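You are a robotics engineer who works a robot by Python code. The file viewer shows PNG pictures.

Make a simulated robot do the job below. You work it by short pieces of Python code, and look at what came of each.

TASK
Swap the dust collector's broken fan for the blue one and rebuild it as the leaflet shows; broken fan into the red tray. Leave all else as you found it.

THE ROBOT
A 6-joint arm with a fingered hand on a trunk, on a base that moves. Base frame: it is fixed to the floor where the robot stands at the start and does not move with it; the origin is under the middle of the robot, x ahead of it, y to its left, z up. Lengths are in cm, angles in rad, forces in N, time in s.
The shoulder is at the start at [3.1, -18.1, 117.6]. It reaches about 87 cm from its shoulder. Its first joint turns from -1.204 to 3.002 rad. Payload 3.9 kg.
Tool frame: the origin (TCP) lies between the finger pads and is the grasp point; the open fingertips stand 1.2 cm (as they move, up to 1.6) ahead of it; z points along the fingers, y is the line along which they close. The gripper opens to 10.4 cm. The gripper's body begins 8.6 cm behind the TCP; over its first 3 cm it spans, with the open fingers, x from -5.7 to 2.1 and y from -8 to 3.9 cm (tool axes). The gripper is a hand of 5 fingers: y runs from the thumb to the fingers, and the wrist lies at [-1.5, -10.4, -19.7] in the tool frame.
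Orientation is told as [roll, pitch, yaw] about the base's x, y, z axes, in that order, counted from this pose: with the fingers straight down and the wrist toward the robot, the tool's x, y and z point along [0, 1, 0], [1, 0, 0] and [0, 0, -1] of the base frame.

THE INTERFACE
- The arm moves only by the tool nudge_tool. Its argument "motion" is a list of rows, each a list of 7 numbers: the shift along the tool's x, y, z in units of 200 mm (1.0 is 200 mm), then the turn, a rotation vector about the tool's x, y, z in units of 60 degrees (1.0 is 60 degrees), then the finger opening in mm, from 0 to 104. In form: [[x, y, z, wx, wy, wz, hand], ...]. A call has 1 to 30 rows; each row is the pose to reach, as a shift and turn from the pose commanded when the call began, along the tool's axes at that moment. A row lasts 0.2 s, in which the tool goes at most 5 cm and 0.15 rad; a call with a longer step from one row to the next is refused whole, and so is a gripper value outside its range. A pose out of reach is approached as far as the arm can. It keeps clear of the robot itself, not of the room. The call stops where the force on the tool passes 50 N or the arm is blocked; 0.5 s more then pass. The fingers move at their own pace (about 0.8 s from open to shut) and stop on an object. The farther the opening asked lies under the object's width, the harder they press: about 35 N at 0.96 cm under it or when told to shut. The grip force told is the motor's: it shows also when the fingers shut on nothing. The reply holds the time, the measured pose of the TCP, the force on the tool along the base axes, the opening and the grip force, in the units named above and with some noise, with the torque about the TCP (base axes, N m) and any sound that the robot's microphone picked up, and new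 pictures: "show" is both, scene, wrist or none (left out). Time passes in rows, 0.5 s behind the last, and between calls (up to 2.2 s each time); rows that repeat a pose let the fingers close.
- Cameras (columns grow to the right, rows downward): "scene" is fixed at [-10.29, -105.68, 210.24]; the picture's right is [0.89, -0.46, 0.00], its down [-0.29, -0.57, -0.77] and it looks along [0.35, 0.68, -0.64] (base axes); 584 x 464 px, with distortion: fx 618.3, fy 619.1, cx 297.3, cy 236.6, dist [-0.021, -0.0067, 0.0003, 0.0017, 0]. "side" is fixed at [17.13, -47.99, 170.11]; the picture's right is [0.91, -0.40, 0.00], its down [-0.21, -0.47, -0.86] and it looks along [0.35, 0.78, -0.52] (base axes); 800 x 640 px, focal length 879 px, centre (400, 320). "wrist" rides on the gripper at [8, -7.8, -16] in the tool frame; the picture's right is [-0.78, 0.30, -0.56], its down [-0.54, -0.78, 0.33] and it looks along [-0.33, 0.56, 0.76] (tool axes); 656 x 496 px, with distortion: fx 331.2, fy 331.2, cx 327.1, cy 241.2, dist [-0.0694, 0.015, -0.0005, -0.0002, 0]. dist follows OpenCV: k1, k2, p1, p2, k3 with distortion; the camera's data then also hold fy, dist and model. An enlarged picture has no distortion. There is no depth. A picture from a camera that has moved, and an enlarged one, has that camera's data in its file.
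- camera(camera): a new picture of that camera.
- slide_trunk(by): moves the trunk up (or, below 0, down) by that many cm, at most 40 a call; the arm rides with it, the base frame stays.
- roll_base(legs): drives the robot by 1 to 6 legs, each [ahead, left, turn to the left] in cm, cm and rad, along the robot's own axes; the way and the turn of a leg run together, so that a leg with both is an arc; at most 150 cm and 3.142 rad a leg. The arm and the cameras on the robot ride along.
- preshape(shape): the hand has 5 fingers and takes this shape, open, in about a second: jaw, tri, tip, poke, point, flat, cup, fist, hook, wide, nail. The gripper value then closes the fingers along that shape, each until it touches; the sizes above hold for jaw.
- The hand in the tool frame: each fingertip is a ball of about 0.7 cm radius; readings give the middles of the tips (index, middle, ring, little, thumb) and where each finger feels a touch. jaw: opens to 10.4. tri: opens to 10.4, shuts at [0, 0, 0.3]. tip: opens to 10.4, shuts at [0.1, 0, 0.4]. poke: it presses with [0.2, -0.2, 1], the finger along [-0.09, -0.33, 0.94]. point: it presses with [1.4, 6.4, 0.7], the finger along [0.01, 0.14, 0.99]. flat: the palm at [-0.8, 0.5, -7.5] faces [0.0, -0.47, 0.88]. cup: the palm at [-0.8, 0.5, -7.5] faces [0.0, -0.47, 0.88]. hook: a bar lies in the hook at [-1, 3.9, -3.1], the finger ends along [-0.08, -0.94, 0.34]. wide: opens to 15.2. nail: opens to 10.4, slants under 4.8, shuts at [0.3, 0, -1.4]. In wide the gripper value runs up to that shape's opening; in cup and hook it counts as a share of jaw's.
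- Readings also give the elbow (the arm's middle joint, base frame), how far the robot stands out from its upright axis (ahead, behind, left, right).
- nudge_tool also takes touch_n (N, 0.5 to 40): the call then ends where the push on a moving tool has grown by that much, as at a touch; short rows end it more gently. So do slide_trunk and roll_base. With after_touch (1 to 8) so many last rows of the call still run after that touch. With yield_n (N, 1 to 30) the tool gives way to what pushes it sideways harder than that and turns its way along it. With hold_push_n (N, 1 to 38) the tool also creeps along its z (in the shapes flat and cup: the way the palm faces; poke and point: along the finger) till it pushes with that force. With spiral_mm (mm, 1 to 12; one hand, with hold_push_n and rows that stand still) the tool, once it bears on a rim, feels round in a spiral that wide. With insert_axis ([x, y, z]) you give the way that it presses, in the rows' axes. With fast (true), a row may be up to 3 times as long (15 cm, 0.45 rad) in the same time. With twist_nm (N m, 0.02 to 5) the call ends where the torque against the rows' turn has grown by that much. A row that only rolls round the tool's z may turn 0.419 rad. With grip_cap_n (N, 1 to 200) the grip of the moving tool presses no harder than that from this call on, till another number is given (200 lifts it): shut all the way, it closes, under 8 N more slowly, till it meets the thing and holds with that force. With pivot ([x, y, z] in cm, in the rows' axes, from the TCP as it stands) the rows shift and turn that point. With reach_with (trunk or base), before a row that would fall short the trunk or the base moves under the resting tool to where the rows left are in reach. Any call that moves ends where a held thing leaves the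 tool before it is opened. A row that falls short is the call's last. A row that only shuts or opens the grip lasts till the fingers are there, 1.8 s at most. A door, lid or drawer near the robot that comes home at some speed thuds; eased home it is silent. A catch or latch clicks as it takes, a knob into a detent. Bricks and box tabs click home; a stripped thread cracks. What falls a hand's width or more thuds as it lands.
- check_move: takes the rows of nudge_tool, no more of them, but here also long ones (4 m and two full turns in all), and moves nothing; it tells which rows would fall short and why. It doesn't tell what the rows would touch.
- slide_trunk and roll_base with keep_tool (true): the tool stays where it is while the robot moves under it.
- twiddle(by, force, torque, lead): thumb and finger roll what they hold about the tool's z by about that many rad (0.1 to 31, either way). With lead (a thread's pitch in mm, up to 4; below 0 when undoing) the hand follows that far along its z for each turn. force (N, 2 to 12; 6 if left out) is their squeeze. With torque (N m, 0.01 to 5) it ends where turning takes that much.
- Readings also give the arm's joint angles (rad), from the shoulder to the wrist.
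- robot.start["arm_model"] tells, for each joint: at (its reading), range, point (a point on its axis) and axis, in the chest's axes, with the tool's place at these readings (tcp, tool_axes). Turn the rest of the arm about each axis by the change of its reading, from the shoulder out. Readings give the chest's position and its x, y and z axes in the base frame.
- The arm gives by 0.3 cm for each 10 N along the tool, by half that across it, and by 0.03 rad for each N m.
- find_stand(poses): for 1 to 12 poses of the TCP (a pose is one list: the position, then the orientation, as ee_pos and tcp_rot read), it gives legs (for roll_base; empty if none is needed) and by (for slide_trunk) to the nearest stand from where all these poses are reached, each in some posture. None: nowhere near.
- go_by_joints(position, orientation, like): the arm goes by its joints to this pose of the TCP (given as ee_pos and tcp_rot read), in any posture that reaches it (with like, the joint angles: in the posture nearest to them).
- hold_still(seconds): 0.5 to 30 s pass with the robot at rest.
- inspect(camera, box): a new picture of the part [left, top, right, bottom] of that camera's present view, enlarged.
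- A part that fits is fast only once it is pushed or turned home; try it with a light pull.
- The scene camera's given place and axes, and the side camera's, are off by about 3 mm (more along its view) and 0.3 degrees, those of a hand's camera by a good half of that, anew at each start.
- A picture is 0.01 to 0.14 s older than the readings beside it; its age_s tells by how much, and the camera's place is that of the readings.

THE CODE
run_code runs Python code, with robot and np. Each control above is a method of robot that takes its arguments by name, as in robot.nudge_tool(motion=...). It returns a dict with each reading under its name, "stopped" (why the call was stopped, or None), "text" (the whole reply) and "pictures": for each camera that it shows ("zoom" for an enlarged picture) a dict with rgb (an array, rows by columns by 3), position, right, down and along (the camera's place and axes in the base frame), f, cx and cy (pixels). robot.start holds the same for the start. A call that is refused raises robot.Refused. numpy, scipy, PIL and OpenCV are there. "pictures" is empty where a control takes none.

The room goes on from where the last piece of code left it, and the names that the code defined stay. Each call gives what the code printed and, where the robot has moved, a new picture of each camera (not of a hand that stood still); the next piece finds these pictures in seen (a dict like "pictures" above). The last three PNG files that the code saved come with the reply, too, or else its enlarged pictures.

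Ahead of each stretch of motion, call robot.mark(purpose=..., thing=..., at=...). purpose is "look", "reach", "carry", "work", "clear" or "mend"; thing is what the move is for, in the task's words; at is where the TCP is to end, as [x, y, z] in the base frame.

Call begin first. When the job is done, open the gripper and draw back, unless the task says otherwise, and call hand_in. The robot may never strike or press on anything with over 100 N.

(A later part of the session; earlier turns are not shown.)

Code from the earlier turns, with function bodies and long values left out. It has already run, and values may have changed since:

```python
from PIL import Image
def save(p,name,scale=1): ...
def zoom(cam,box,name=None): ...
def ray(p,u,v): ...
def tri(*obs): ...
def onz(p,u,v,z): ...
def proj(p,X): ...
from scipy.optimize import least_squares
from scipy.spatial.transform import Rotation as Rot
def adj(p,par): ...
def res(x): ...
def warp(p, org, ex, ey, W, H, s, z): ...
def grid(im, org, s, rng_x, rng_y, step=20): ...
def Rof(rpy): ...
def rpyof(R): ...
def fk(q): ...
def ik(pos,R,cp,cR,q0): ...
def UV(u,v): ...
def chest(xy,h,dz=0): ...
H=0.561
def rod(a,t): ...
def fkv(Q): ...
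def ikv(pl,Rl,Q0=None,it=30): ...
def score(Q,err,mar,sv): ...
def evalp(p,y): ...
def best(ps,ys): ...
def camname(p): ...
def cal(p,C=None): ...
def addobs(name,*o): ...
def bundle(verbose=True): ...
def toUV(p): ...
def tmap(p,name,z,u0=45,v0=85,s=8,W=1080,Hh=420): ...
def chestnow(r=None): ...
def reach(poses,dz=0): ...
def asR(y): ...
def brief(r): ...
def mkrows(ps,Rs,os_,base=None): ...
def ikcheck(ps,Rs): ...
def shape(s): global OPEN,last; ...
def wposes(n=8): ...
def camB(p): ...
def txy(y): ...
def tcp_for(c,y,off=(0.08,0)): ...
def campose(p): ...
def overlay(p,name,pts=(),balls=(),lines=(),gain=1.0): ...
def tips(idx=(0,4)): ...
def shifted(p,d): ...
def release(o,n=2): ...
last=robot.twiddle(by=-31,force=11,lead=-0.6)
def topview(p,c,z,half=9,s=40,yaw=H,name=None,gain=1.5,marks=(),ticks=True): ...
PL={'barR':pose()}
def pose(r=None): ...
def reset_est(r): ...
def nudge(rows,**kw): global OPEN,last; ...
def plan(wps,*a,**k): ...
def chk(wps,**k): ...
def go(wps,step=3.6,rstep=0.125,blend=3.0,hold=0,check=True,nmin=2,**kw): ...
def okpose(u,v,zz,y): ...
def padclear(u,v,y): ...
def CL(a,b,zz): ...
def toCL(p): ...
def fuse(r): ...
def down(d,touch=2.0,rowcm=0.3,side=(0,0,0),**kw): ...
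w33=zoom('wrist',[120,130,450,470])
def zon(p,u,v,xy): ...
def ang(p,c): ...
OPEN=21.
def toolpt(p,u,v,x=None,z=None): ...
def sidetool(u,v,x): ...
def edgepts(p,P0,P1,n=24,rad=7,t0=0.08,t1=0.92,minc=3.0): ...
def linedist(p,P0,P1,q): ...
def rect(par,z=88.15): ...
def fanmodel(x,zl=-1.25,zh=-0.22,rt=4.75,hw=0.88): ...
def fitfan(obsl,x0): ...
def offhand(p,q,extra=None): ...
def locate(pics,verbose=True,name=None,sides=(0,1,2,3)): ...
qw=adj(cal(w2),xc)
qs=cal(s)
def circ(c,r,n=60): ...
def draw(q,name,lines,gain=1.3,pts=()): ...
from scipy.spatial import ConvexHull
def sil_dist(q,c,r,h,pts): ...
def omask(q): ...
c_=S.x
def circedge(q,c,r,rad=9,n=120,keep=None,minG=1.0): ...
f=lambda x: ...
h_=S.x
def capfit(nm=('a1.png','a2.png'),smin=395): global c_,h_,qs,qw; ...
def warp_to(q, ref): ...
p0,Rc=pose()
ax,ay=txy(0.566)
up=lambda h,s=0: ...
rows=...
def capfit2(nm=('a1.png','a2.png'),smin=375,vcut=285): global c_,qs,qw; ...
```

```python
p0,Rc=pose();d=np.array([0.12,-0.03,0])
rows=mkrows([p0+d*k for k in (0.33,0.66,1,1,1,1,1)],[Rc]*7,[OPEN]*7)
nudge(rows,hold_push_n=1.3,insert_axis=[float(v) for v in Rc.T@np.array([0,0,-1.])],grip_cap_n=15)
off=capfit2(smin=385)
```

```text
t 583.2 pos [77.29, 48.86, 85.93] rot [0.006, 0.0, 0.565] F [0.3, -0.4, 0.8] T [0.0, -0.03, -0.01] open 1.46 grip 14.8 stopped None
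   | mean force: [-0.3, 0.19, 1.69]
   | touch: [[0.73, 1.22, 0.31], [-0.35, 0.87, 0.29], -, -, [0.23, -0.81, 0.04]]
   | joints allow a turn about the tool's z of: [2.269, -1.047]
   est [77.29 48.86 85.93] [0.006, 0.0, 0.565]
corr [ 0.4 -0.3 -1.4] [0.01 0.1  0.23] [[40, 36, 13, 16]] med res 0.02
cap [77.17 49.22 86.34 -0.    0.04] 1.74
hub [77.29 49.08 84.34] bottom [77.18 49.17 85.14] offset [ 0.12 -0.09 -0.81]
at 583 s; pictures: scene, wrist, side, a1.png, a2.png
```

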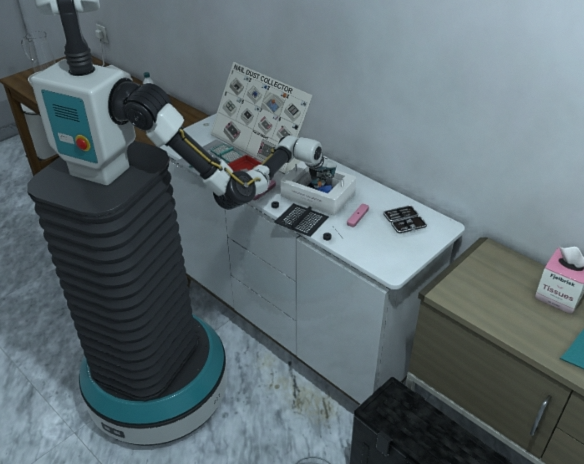

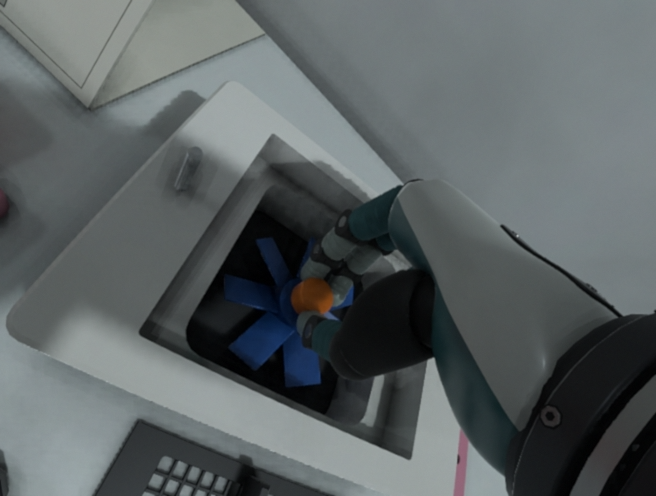

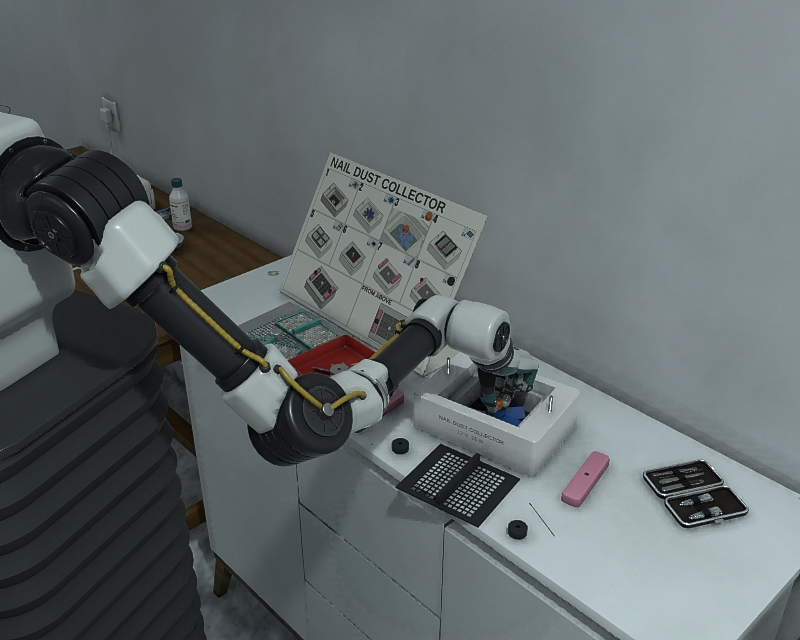

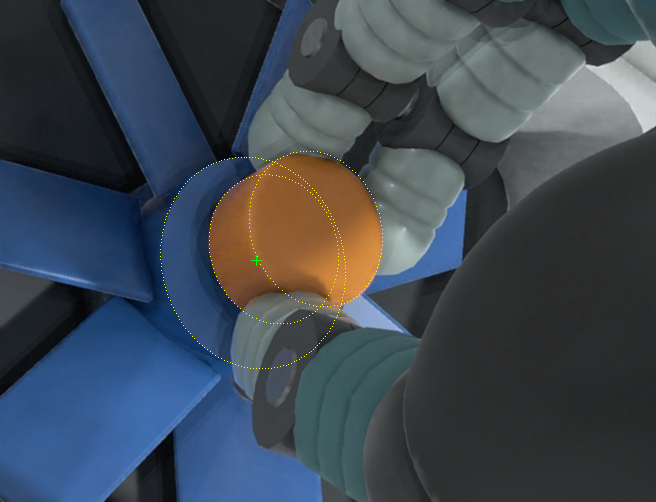

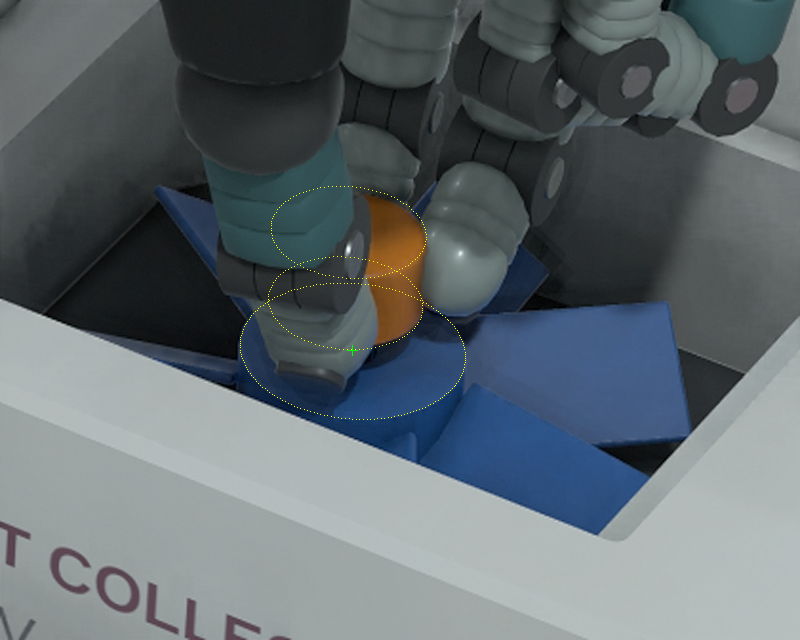

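```python
p0,Rc=pose();d=np.array([0.05,-0.11,0])
rows=mkrows([p0+d*k for k in (0.33,0.66,1,1,1,1,1)],[Rc]*7,[OPEN]*7)
nudge(rows,hold_push_n=1.3,insert_axis=[float(v) for v in Rc.T@np.array([0,0,-1.])])
off=capfit2(smin=385)
```

```text
t 584.8 pos [77.32, 48.84, 85.89] rot [0.006, -0.002, 0.565] F [0.5, -0.6, 1.6] T [0.01, -0.02, -0.02] open 1.46 grip 15.2 stopped None
   | mean force: [0.15, -0.08, 1.61]
   | touch: [[0.84, 1.18, 0.33], [-0.47, 1.01, 0.28], -, -, [0.29, -0.78, 0.08]]
   | joints allow a turn about the tool's z of: [2.269, -1.047]
   est [77.32 48.84 85.89] [0.006, -0.002, 0.565]
corr [ 0.4 -0.2 -1.5] [0.02 0.1  0.21] [[40, 36, 13, 16]] med res 0.05
cap [77.23 49.2  86.3   0.01  0.04] 1.67
hub [77.29 49.08 84.34] bottom [77.22 49.15 85.1 ] offset [ 0.07 -0.07 -0.76]
at 585 s; pictures: scene, wrist, side, a1.png, a2.png
```

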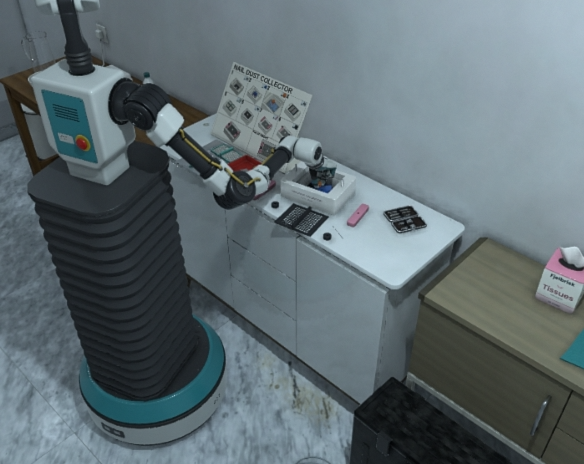

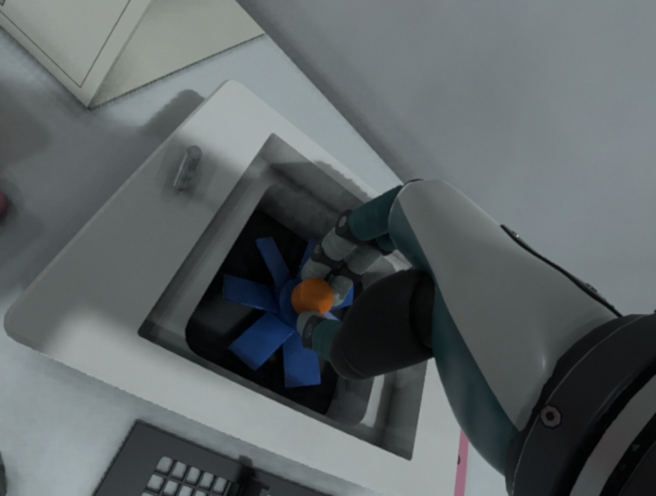

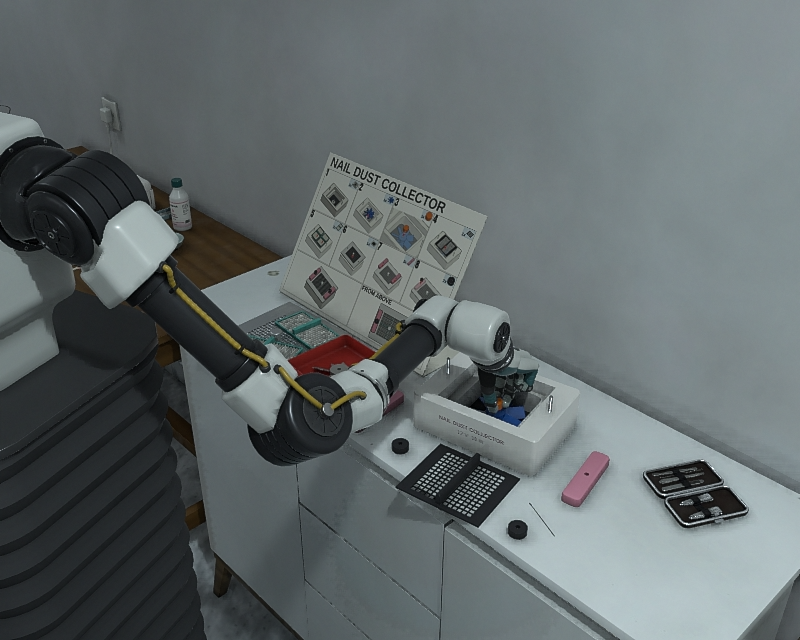

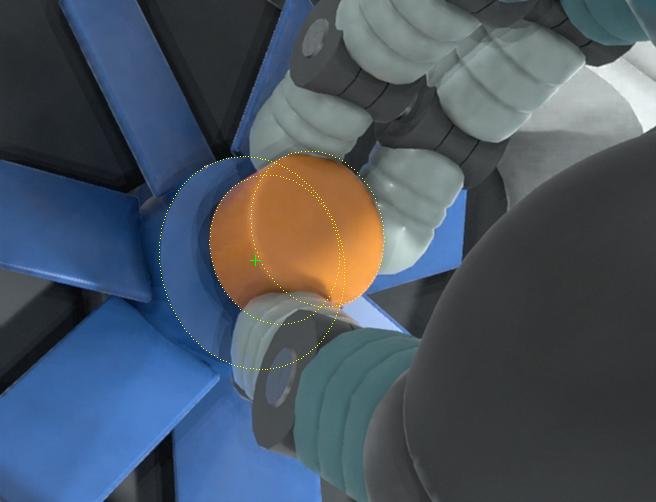

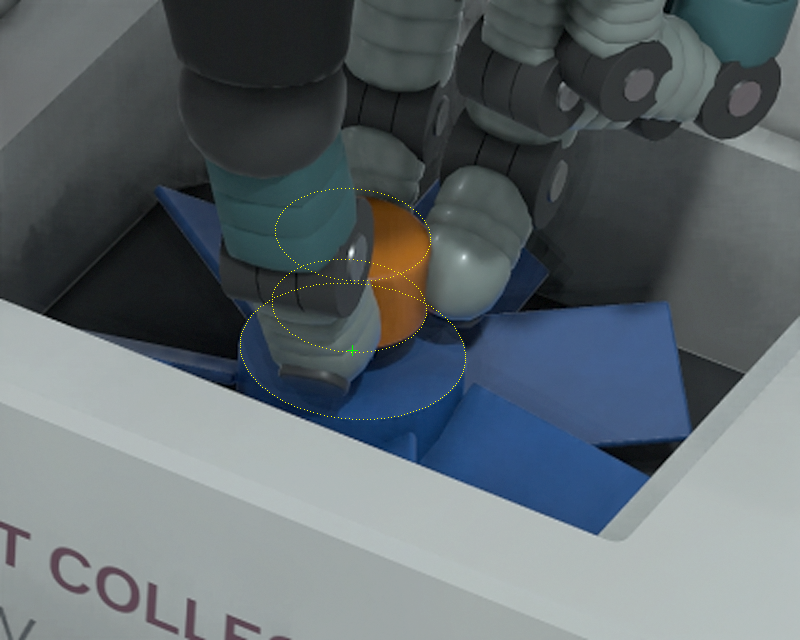

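```python
p0,Rc=pose();d=np.array([-0.04,-0.11,0])
rows=mkrows([p0+d*k for k in (0.33,0.66,1,1,1,1,1)],[Rc]*7,[OPEN]*7)
nudge(rows,hold_push_n=1.2,insert_axis=[float(v) for v in Rc.T@np.array([0,0,-1.])])
off=capfit2(smin=385)
```

```text
t 586.4 pos [77.27, 48.63, 85.85] rot [0.006, -0.002, 0.565] F [0.9, 0.4, 1.4] T [0.02, -0.04, 0.0] open 1.45 grip 14.7 stopped None
   | mean force: [1.07, 1.1, 1.18]
   | touch: [[0.79, 1.2, 0.32], [-0.35, 0.9, 0.32], -, -, [0.2, -0.83, 0.12]]
   | joints allow a turn about the tool's z of: [2.269, -1.047]
   est [77.27 48.63 85.85] [0.006, -0.002, 0.565]
corr [-1.3  0.2 -1.5] [ 0.01 -0.02  0.18] [[40, 35, 13, 16]] med res 0.21
cap [77.24 49.05 86.35  0.04 -0.01] 1.66
hub [77.3  49.09 84.33] bottom [77.2  49.05 85.15] offset [ 0.1   0.03 -0.82]
at 586 s; pictures: scene, wrist, side, a1.png, a2.png
```

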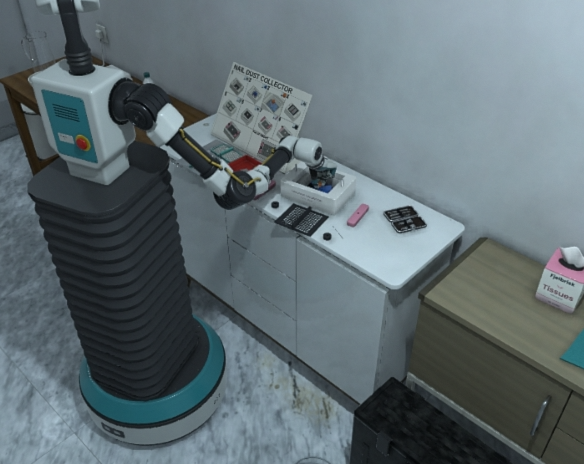

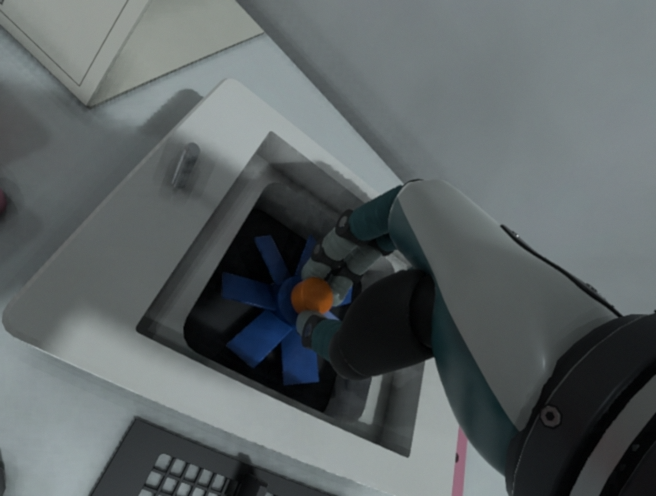

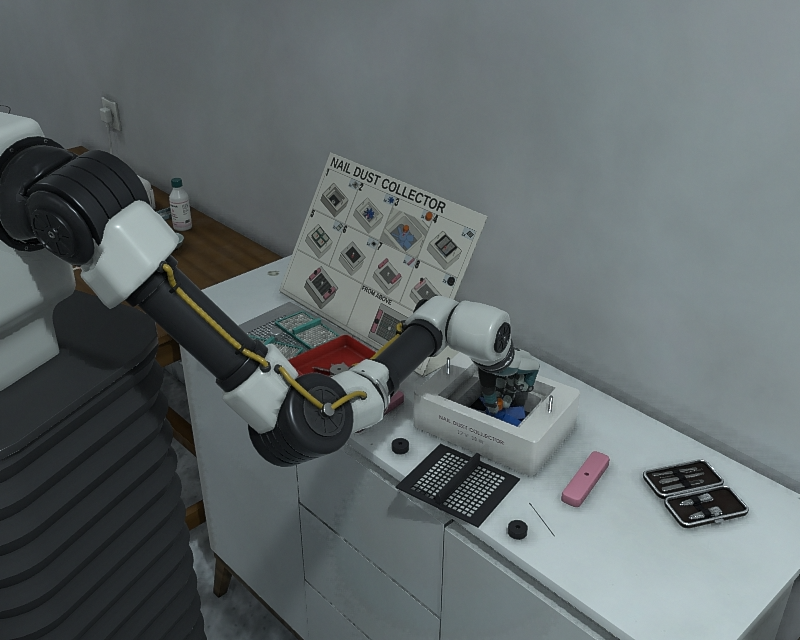

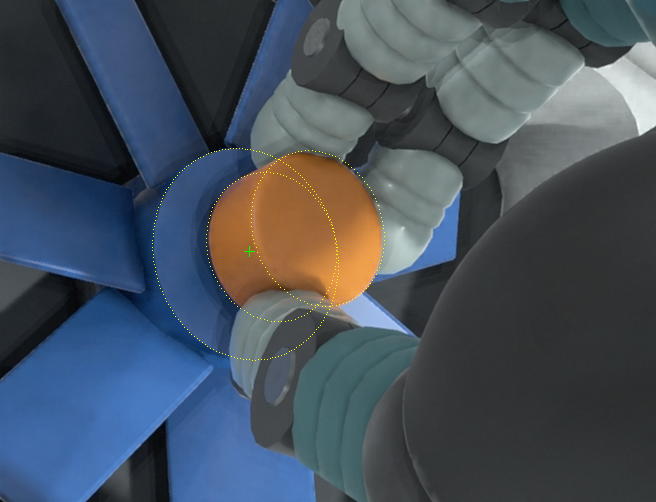

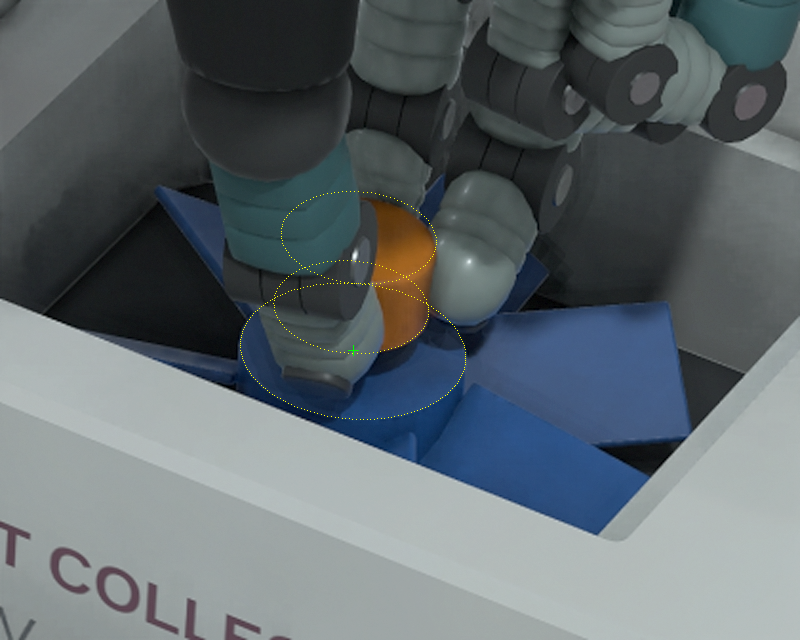

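```python
p0,Rc=pose();d=np.array([0.06,0.08,0])
rows=mkrows([p0+d*k for k in (0.33,0.66,1,1,1,1,1)],[Rc]*7,[OPEN]*7)
nudge(rows,hold_push_n=2.5,insert_axis=[float(v) for v in Rc.T@np.array([0,0,-1.])])
off=capfit2(smin=385)
```

```text
t 588.0 pos [77.34, 48.51, 85.9] rot [0.006, -0.002, 0.565] F [2.2, 0.4, 2.6] T [0.01, -0.03, 0.0] open 1.51 grip 15.0 stopped None
   | mean force: [1.97, -0.04, 2.05]
   | touch: [[0.71, 1.19, 0.3], [-0.4, 0.92, 0.33], -, -, [0.18, -0.78, 0.12]]
   | joints allow a turn about the tool's z of: [2.269, -1.047]
   est [77.34 48.51 85.9 ] [0.006, -0.002, 0.565]
corr [ 0.1  0.1 -2.3] [0.08 0.04 0.04] [[40, 35, 13, 16]] med res 0.19
cap [77.22 49.08 86.33  0.01 -0.  ] 1.71
hub [77.3  49.08 84.33] bottom [77.2  49.08 85.13] offset [ 0.1   0.01 -0.8 ]
at 588 s; pictures: scene, wrist, side, a1.png, a2.png
```

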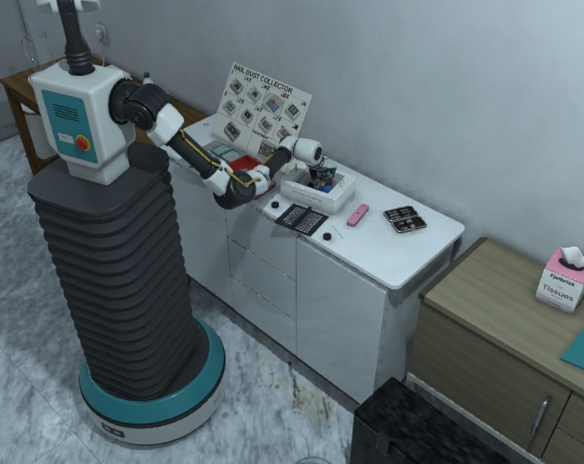

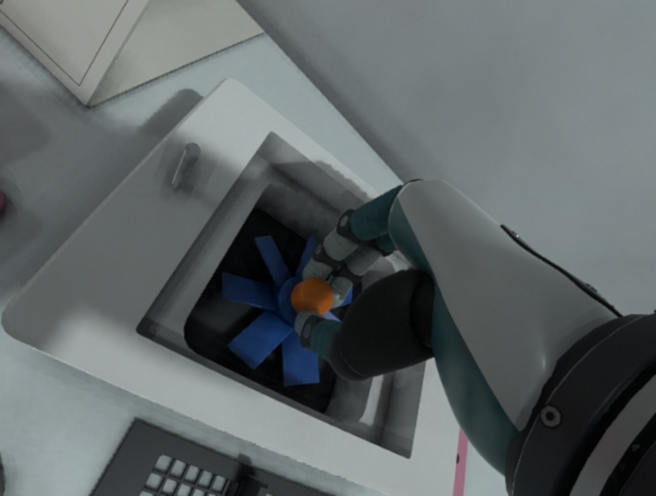

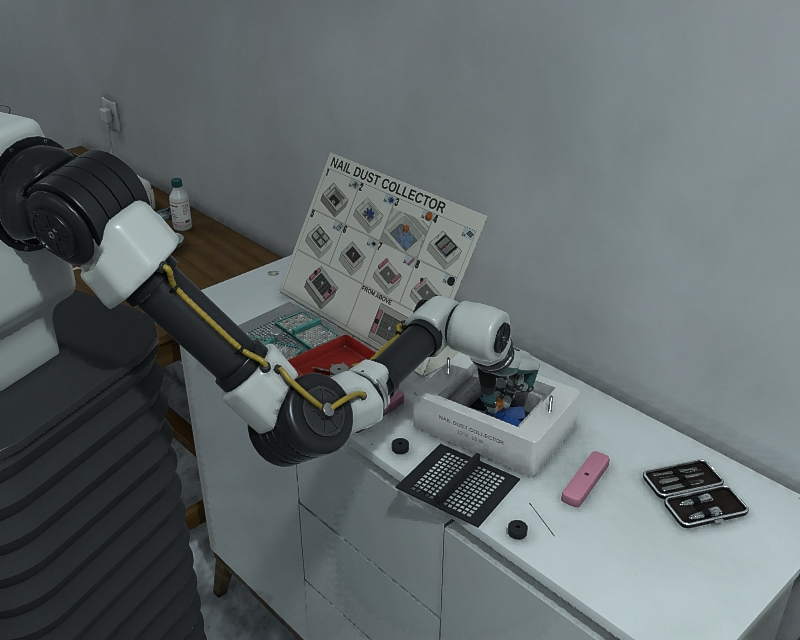

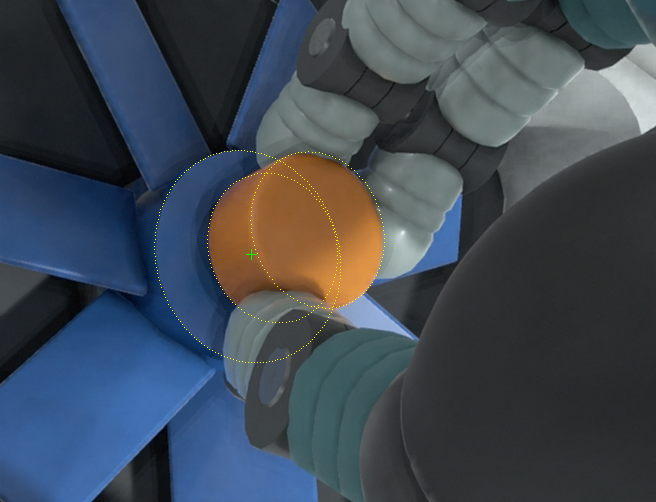

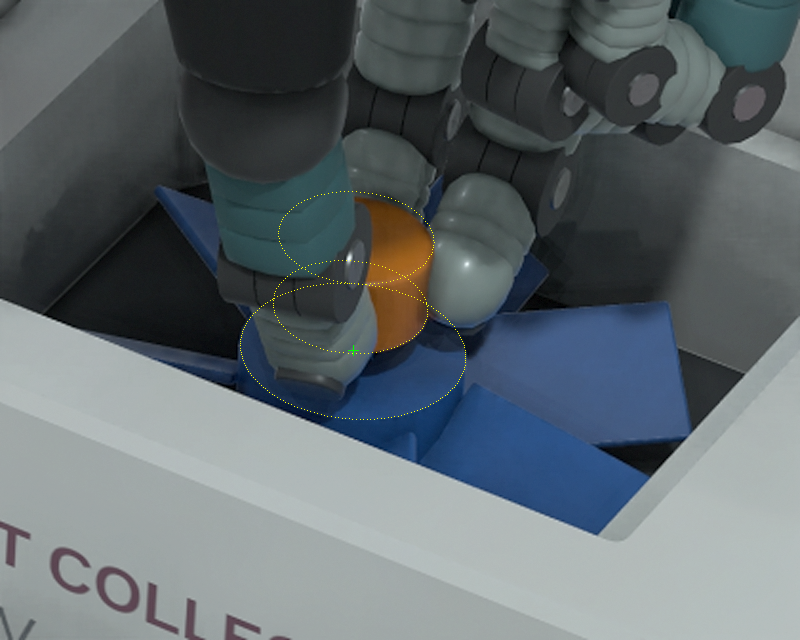

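```python
p0,Rc=pose();d=np.array([0.14,0.0,0])
rows=mkrows([p0+d*k for k in (0.33,0.66,1,1,1,1,1)],[Rc]*7,[OPEN]*7)
nudge(rows,hold_push_n=2.0,insert_axis=[float(v) for v in Rc.T@np.array([0,0,-1.])])
off=capfit2(smin=385)
```

```text
t 589.8 pos [77.44, 48.56, 85.62] rot [0.006, 0.0, 0.565] F [0.5, 0.6, 0.3] T [0.02, 0.0, -0.02] open 1.53 grip 14.9 stopped None
   | mean force: [0.02, 0.4, 0.46]
   | touch: [[0.66, 1.21, 0.3], [-0.37, 0.94, 0.3], -, -, [0.16, -0.8, 0.13]]
   | joints allow a turn about the tool's z of: [2.269, -1.047]
   est [77.44 48.56 85.62] [0.006, 0.0, 0.565]
corr [-1.  -0.  -1.4] [0.07 0.1  0.25] [[40, 36, 14, 16]] med res 0.24
cap [77.35 49.07 86.12  0.05  0.01] 2.75
hub [77.3  49.09 84.33] bottom [77.29 49.05 84.92] offset [ 0.01  0.03 -0.59]
at 590 s; pictures: scene, wrist, side, a1.png, a2.png
```

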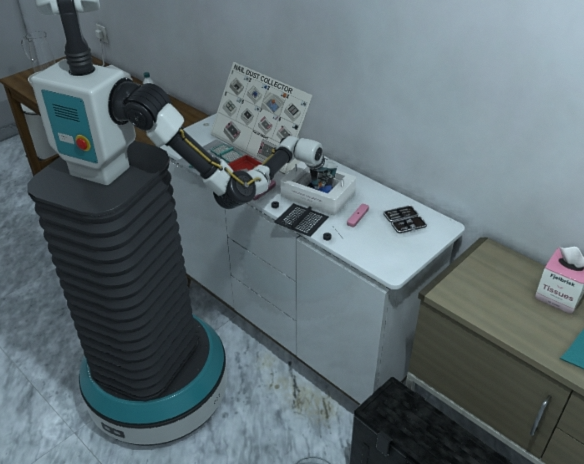

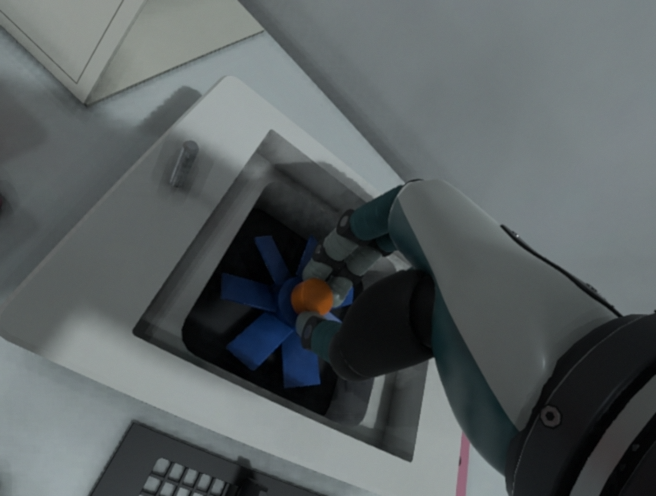

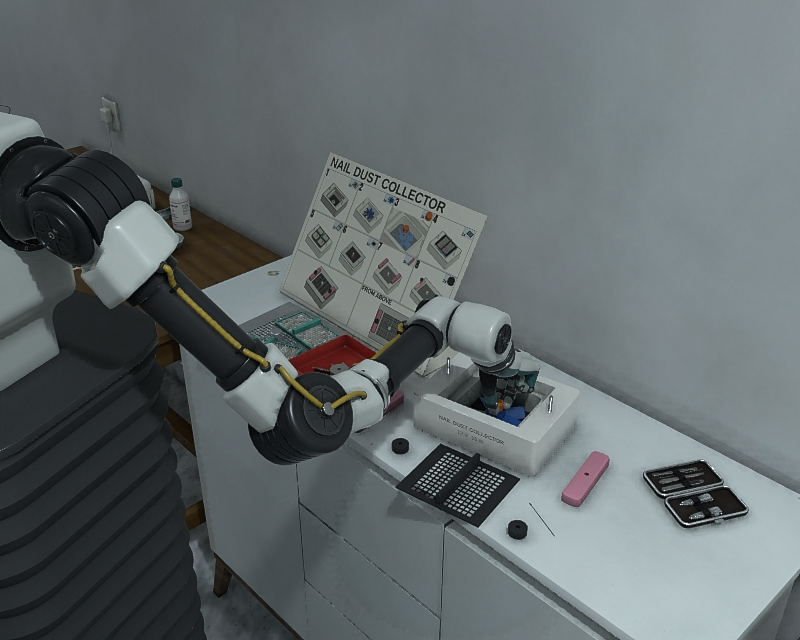

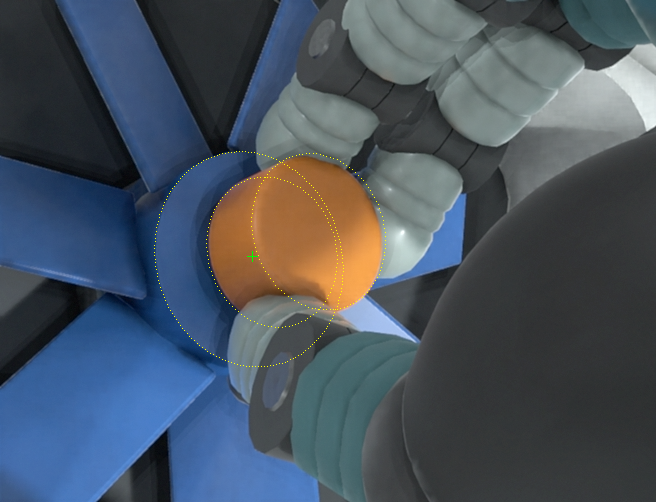

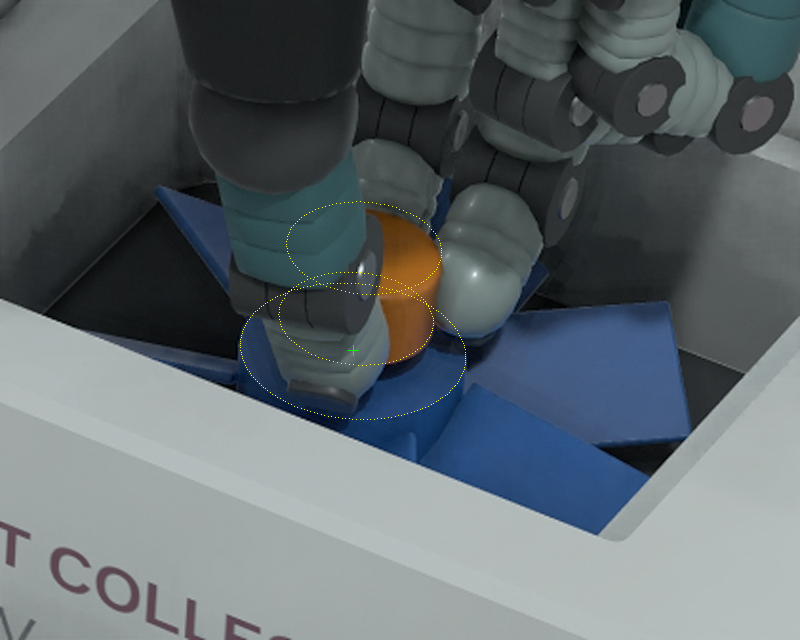

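```python
robot.mark(purpose='work',thing='orange cap',at=[77.3,48.9,86.5])
down(0.35,touch=2.0,rowcm=0.12,side=(-0.03,0.04,0))
p0,Rc=pose()
nudge(mkrows([p0]*2,[Rc]*2,[30,30]))
ax,ay=txy(0.566)
print(last['fingertips'])
tgt=np.array([77.30,49.08,87.2])-0.2*ay+[0.03,-0.12,0]
ps=[p0+[0,0,0.8],p0*0.5+tgt*0.5+[0,0,0.6],tgt,tgt,tgt]
nudge(mkrows(ps,[Rc]*5,[30,30,30,0,0]),grip_cap_n=20)
print(last['fingertips'])
w2=zoom('wrist',[250,240,390,360],'a2.png')
s=zoom('side',[465,380,535,436],'a3.png')
```

```text
t 591.3 pos [77.49, 48.63, 85.37] rot [0.006, -0.002, 0.565] F [-2.0, -0.3, 1.3] T [0.04, -0.01, 0.0] open 1.53 grip 15.1 stopped None
   | touch: [[0.62, 1.26, 0.29], [-0.54, 0.95, 0.39], -, -, [0.14, -0.98, 0.09]]
   | joints allow a turn about the tool's z of: [2.094, -1.047]
   est [77.47 48.62 85.35] [0.006, -0.001, 0.565]
t 592.7 pos [77.58, 48.6, 85.25] rot [0.006, -0.002, 0.565] F [-0.5, -0.5, 0.3] T [-0.01, 0.01, -0.02] open 3.24 grip 0.0 stopped None
   | mean force: [-0.17, 0.02, 0.3]
   | joints allow a turn about the tool's z of: [2.094, -1.047]
   est [77.47 48.62 85.35] [0.006, -0.001, 0.565]
[[0.88, 2.24, 0.45], [-0.92, 2.14, 0.36], [-2.43, -0.68, -5.56], [-3.62, -0.8, -6.3], [-0.02, -2.34, 0.31]]
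t 595.9 pos [77.28, 48.92, 87.12] rot [0.006, -0.002, 0.565] F [0.6, 0.0, -0.8] T [0.02, 0.0, 0.01] open 0.02 grip 17.6 stopped None
   | mean force: [-0.17, -0.02, -0.15]
   | joints allow a turn about the tool's z of: [2.269, -1.222]
   est [77.24 48.9  87.14] [0.006, -0.002, 0.565]
[[0.88, 0.28, 0.39], [-0.83, 0.26, 0.39], [-2.48, -0.68, -5.47], [-3.5, -0.74, -6.17], [-0.05, -0.69, 0.28]]
at 596 s; pictures: scene, wrist, side, a2.png, a3.png
```

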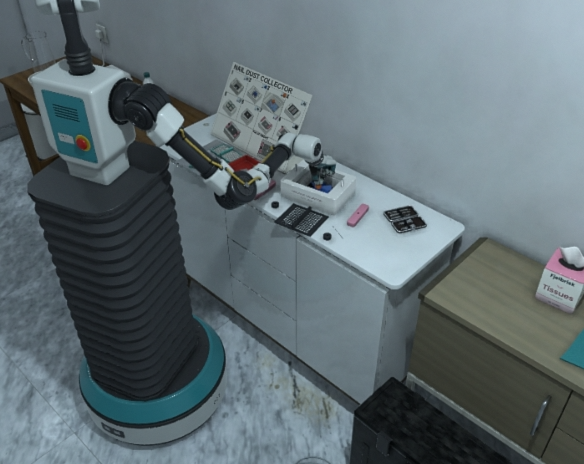

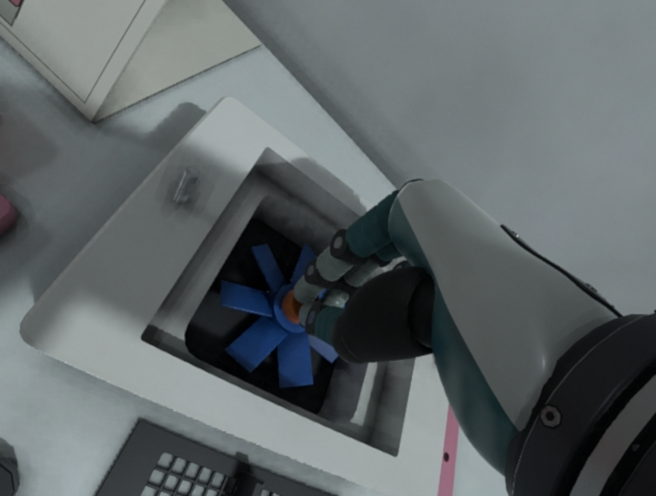

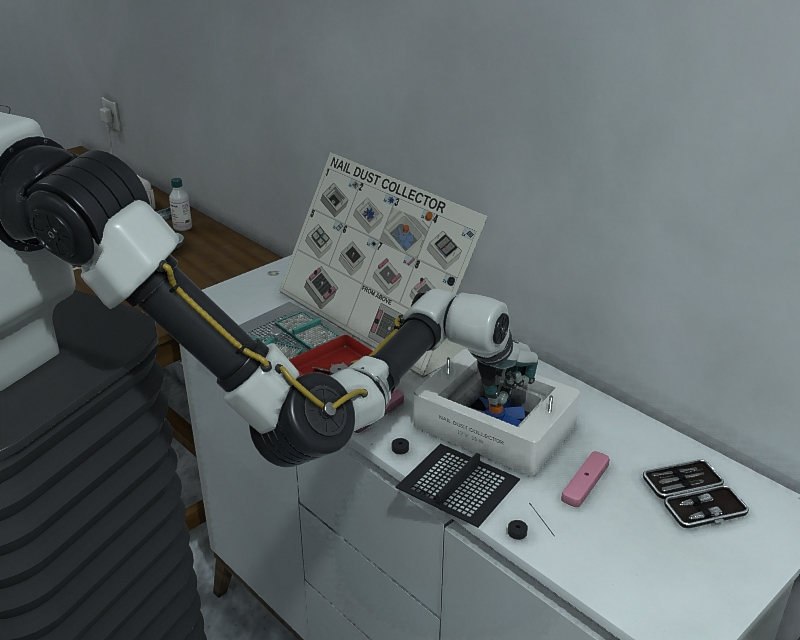

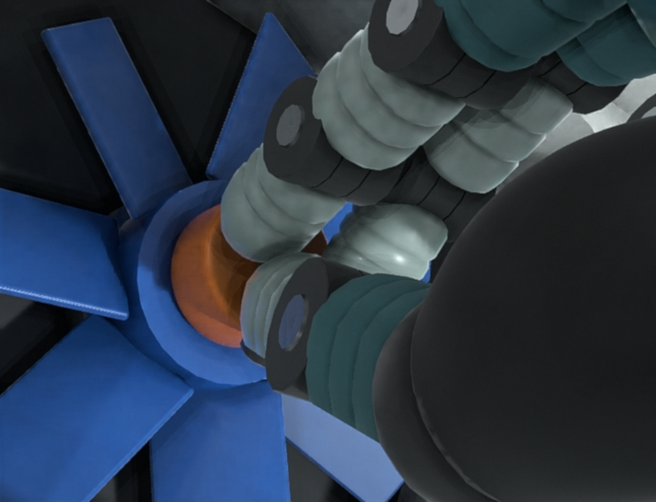

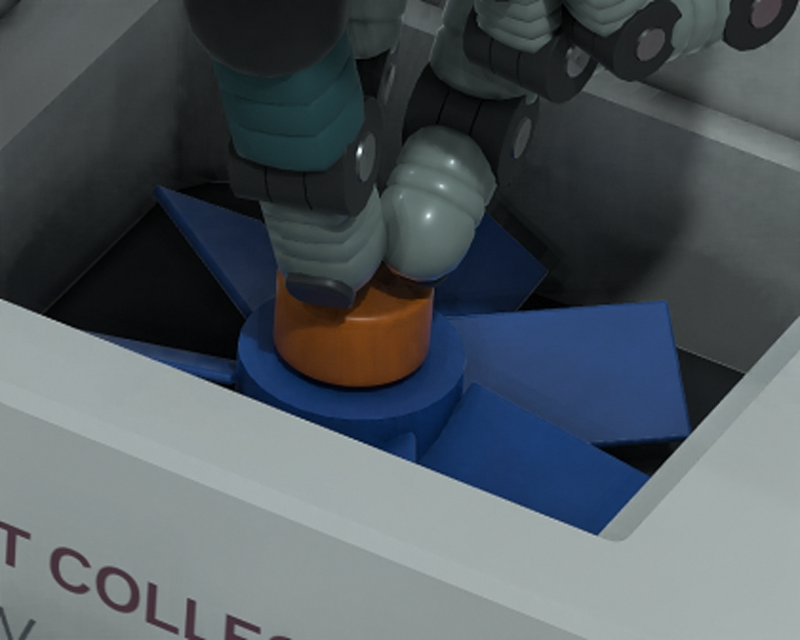

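```python
down(1.8,touch=18.0,rowcm=0.15,side=tuple(0.18*ay))
print(last['text'])
w2=zoom('wrist',[250,240,390,360],'a2.png')
s=zoom('side',[465,380,535,436],'a3.png')
```

```text
t 599.0 pos [77.57, 49.22, 86.53] rot [0.005, -0.019, 0.567] F [-0.2, -1.2, 3.5] T [0.05, -0.05, 0.03] open 0.02 grip 20.0 stopped stopped in row 12: the force on the tool changed by as much as was asked; the commanded pose now lies on the row's line, as far along as the tool got
   | joints allow a turn about the tool's z of: [2.269, -1.047]
   | heard: snap
   | stopped in row 12: the force on the tool changed by as much as was asked; the commanded pose now lies on the row's line, as far along as the tool got
   est [77.51 49.15 86.53] [0.005, -0.011, 0.566]
t: 599.0
ee_pos: [77.57, 49.22, 86.53]
tcp_rot: [0.005, -0.019, 0.567]
wrist_force: [-0.2, -1.2, 3.5]
wrist_torque: [0.05, -0.05, 0.03]
opening: 0.02
grip_force: 20.0
shape: tri
fingertips: [[0.69, 0.18, 0.4], [-1.01, 0.05, 0.14], [-2.54, -0.4, -6.56], [-3.75, -0.54, -6.96], [-0.09, -0.2, 0.1]]
joint angles: [0.15, 0.674, 0.0, 1.454, 0.644, -0.962, 0.042]
elbow: [39.4, 31.95, 106.8]
joints allow a turn about the tool's z of: [2.269, -1.047]
trunk travel left (down, up): [-42.3, 3.4]
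robot x, y, heading: [8.98, 57.17, 0.672]
stands out: [52.6, 30.4, 28.4, 55.4]
chest position: [7.25, 54.92, 131.98]
chest axes: [[0.781, 0.6246, -0.0038], [-0.6246, 0.781, 0.0035], [0.0051, -0.0003, 1.0]]
heard: snap
stopped in row 12: the force on the tool changed by as much as was asked; the commanded pose now lies on the row's line, as far along as the tool got
at 599 s; pictures: scene, wrist, side, a2.png, a3.png
```

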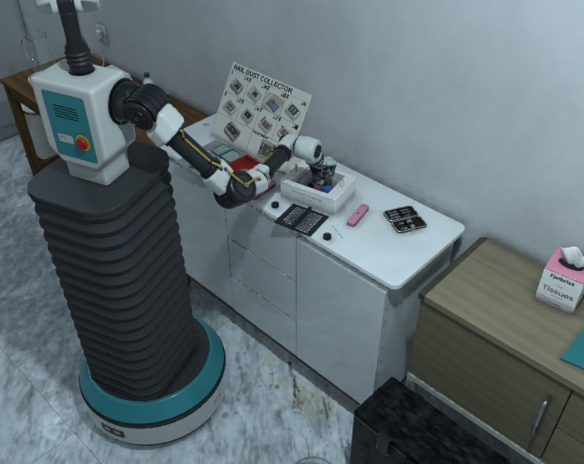

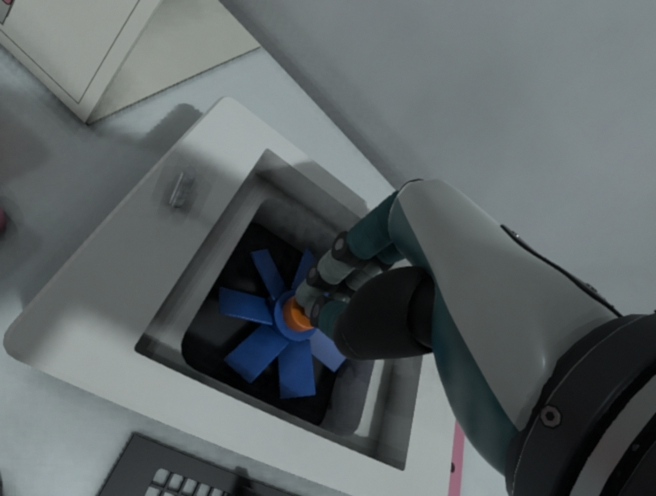

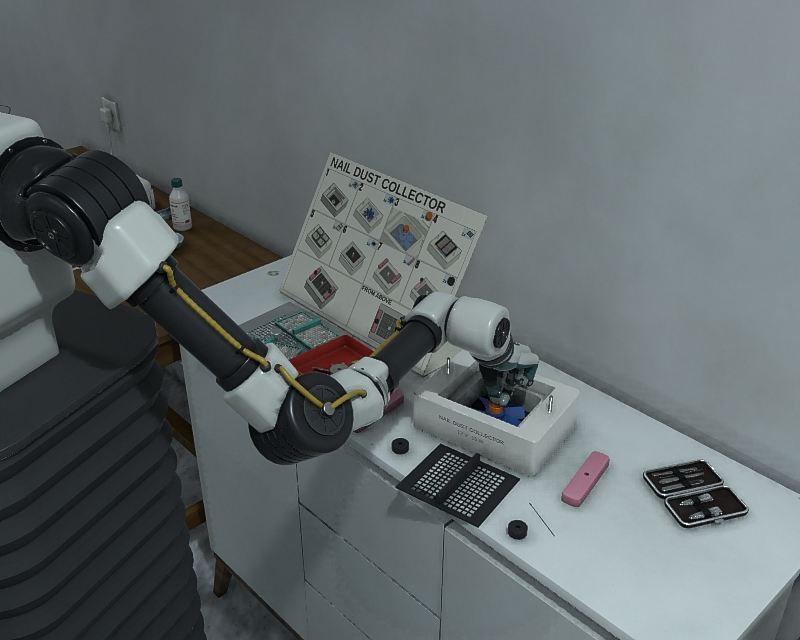

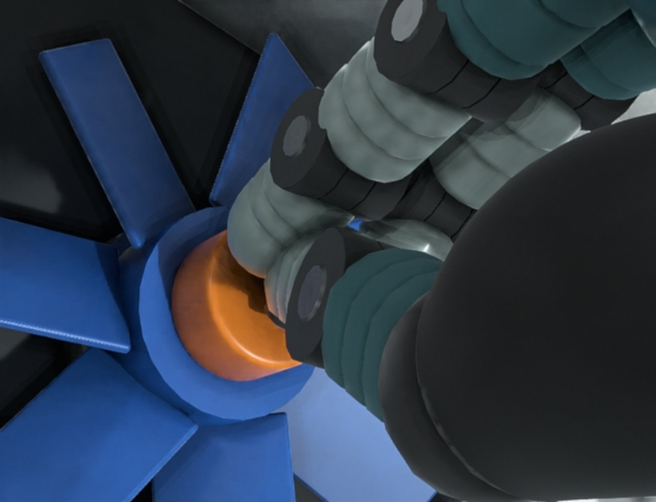

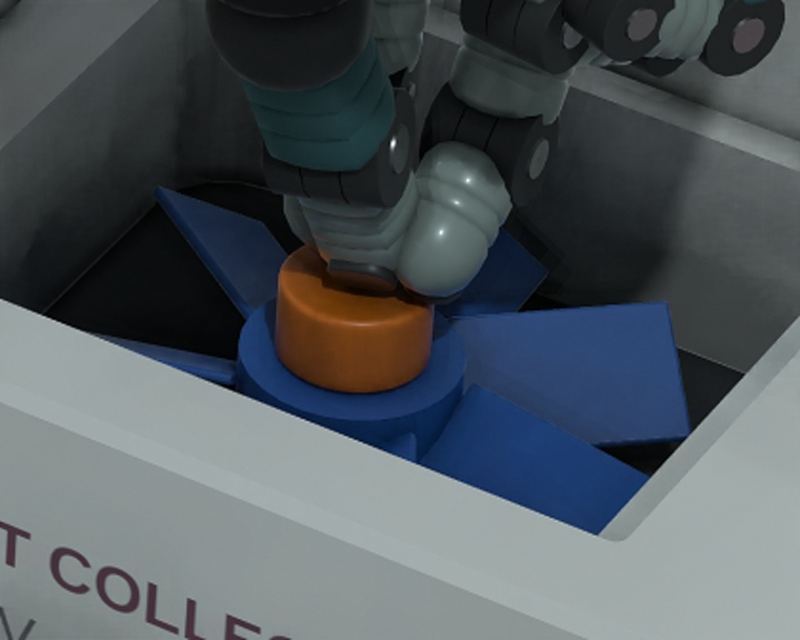

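```python
robot.mark(purpose='work',thing='orange cap',at=[77.3,49.0,85.5])
reset_est(last)
p0,Rc=pose();R1=Rof([0,0,H])
t0=np.array([77.33,49.02,87.0]);t1=np.array([77.30,49.0,85.5])
nudge(mkrows([p0+[0,0,0.45],t0,t0,t0*0.6+t1*0.4,t0*0.25+t1*0.75,t1,t1],[Rc,R1,R1,R1,R1,R1,R1],[0,28,28,28,28,28,28]),grip_cap_n=9)
p0,Rc=pose()
nudge(mkrows([p0]*3,[Rc]*3,[5,5,5]))
nudge(mkrows([p0+[0,0,h] for h in(0.05,0.1,0.15,0.15,0.15,0.15)],[Rc]*6,[5]*6),touch_n=2.2)
print(last['text'][-200:])
s=zoom('side',[465,380,535,436],'a3.png')
```

```text
t 600.7 pos [77.26, 49.14, 85.3] rot [0.0, -0.001, 0.558] F [0.1, 0.1, 0.1] T [-0.01, 0.0, -0.04] open 2.83 grip 0.0 stopped None
   | joints allow a turn about the tool's z of: [2.094, -1.047]
   est [77.27 49.11 85.34] [-0.0, -0.001, 0.559]
t 602.3 pos [77.27, 49.11, 85.33] rot [-0.002, -0.001, 0.558] F [-1.1, 0.0, 0.2] T [0.0, -0.02, 0.0] open 1.45 grip 9.1 stopped None
   | mean force: [-0.19, -0.08, 0.35]
   | touch: [[0.57, 0.94, 0.48], [-0.64, 1.01, 0.38], -, -, [-0.09, -1.04, 0.33]]
   | joints allow a turn about the tool's z of: [2.094, -1.047]
   est [77.27 49.11 85.34] [-0.0, -0.001, 0.559]
t 603.5 pos [77.25, 49.17, 85.42] rot [-0.002, -0.001, 0.558] F [0.0, 0.6, -0.1] T [0.03, -0.01, -0.02] open 1.44 grip 9.0 stopped stopped in row 3: the force on the tool changed by as much as was asked; the commanded pose now lies on the row's line, as far along as the tool got
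   | touch: [[0.58, 1.02, 0.5], [-0.59, 1.0, 0.34], -, -, [-0.01, -1.03, 0.26]]
   | joints allow a turn about the tool's z of: [2.094, -1.047]
   | stopped in row 3: the force on the tool changed by as much as was asked; the commanded pose now lies on the row's line, as far along as the tool got
   est [77.26 49.15 85.42] [-0.001, -0.001, 0.558]
45], [-0.6246, 0.7809, 0.0036], [0.0057, 0.0, 1.0]]
stopped in row 3: the force on the tool changed by as much as was asked; the commanded pose now lies on the row's line, as far along as the tool got
at 603 s; pictures: scene, wrist, side, a3.png
```

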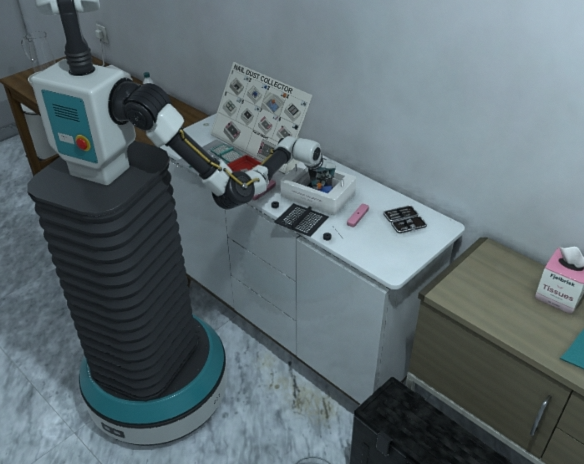

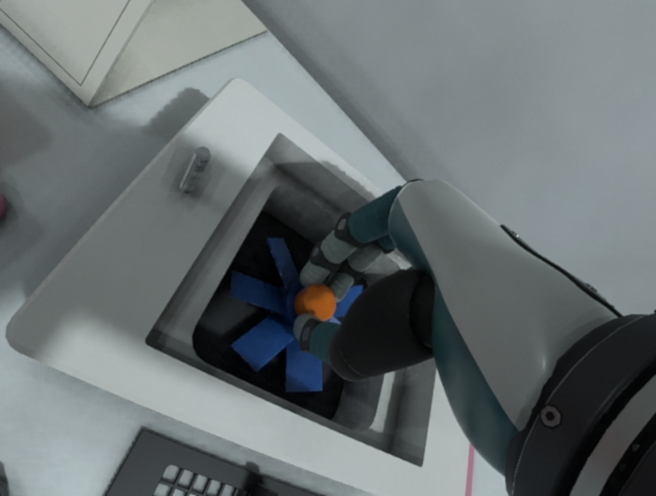

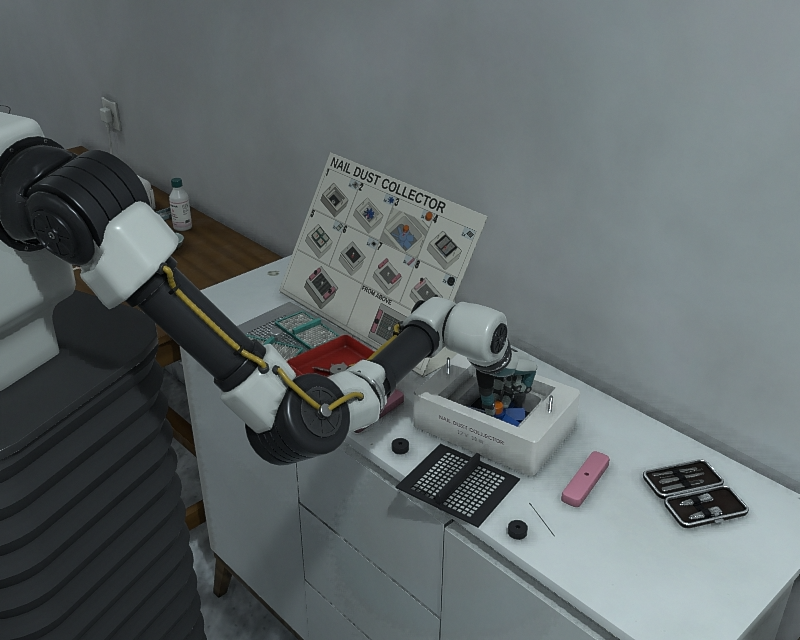

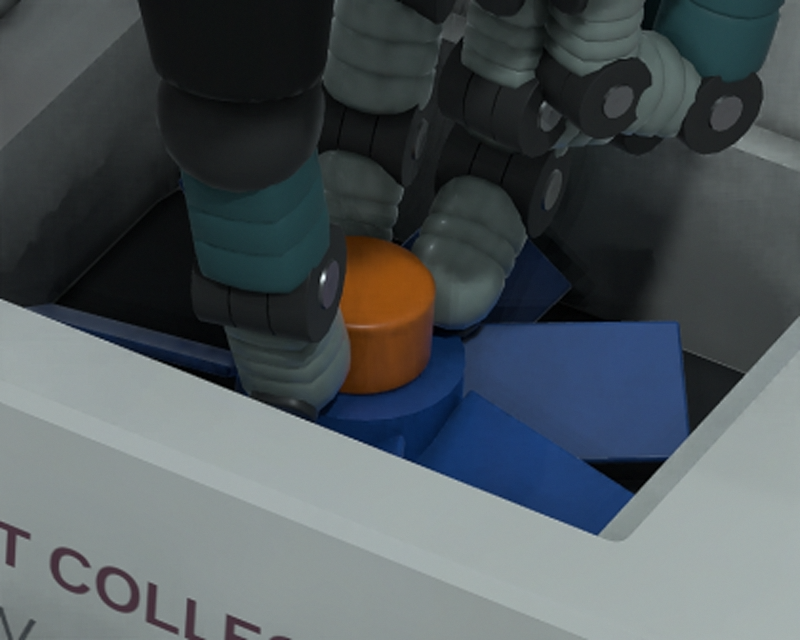

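```python
sg=zoom('side',[385,430,535,540],'a1.png')
topview(sg,PL['guard'][0],81.5,half=9,s=45,yaw=H,name='a2.png',gain=1.8)
Image.fromarray(np.asarray(w33['rgb']).astype(np.uint8)).save('a3.png')
```

```text
at 603 s; pictures: a1.png, a2.png, a3.png
```

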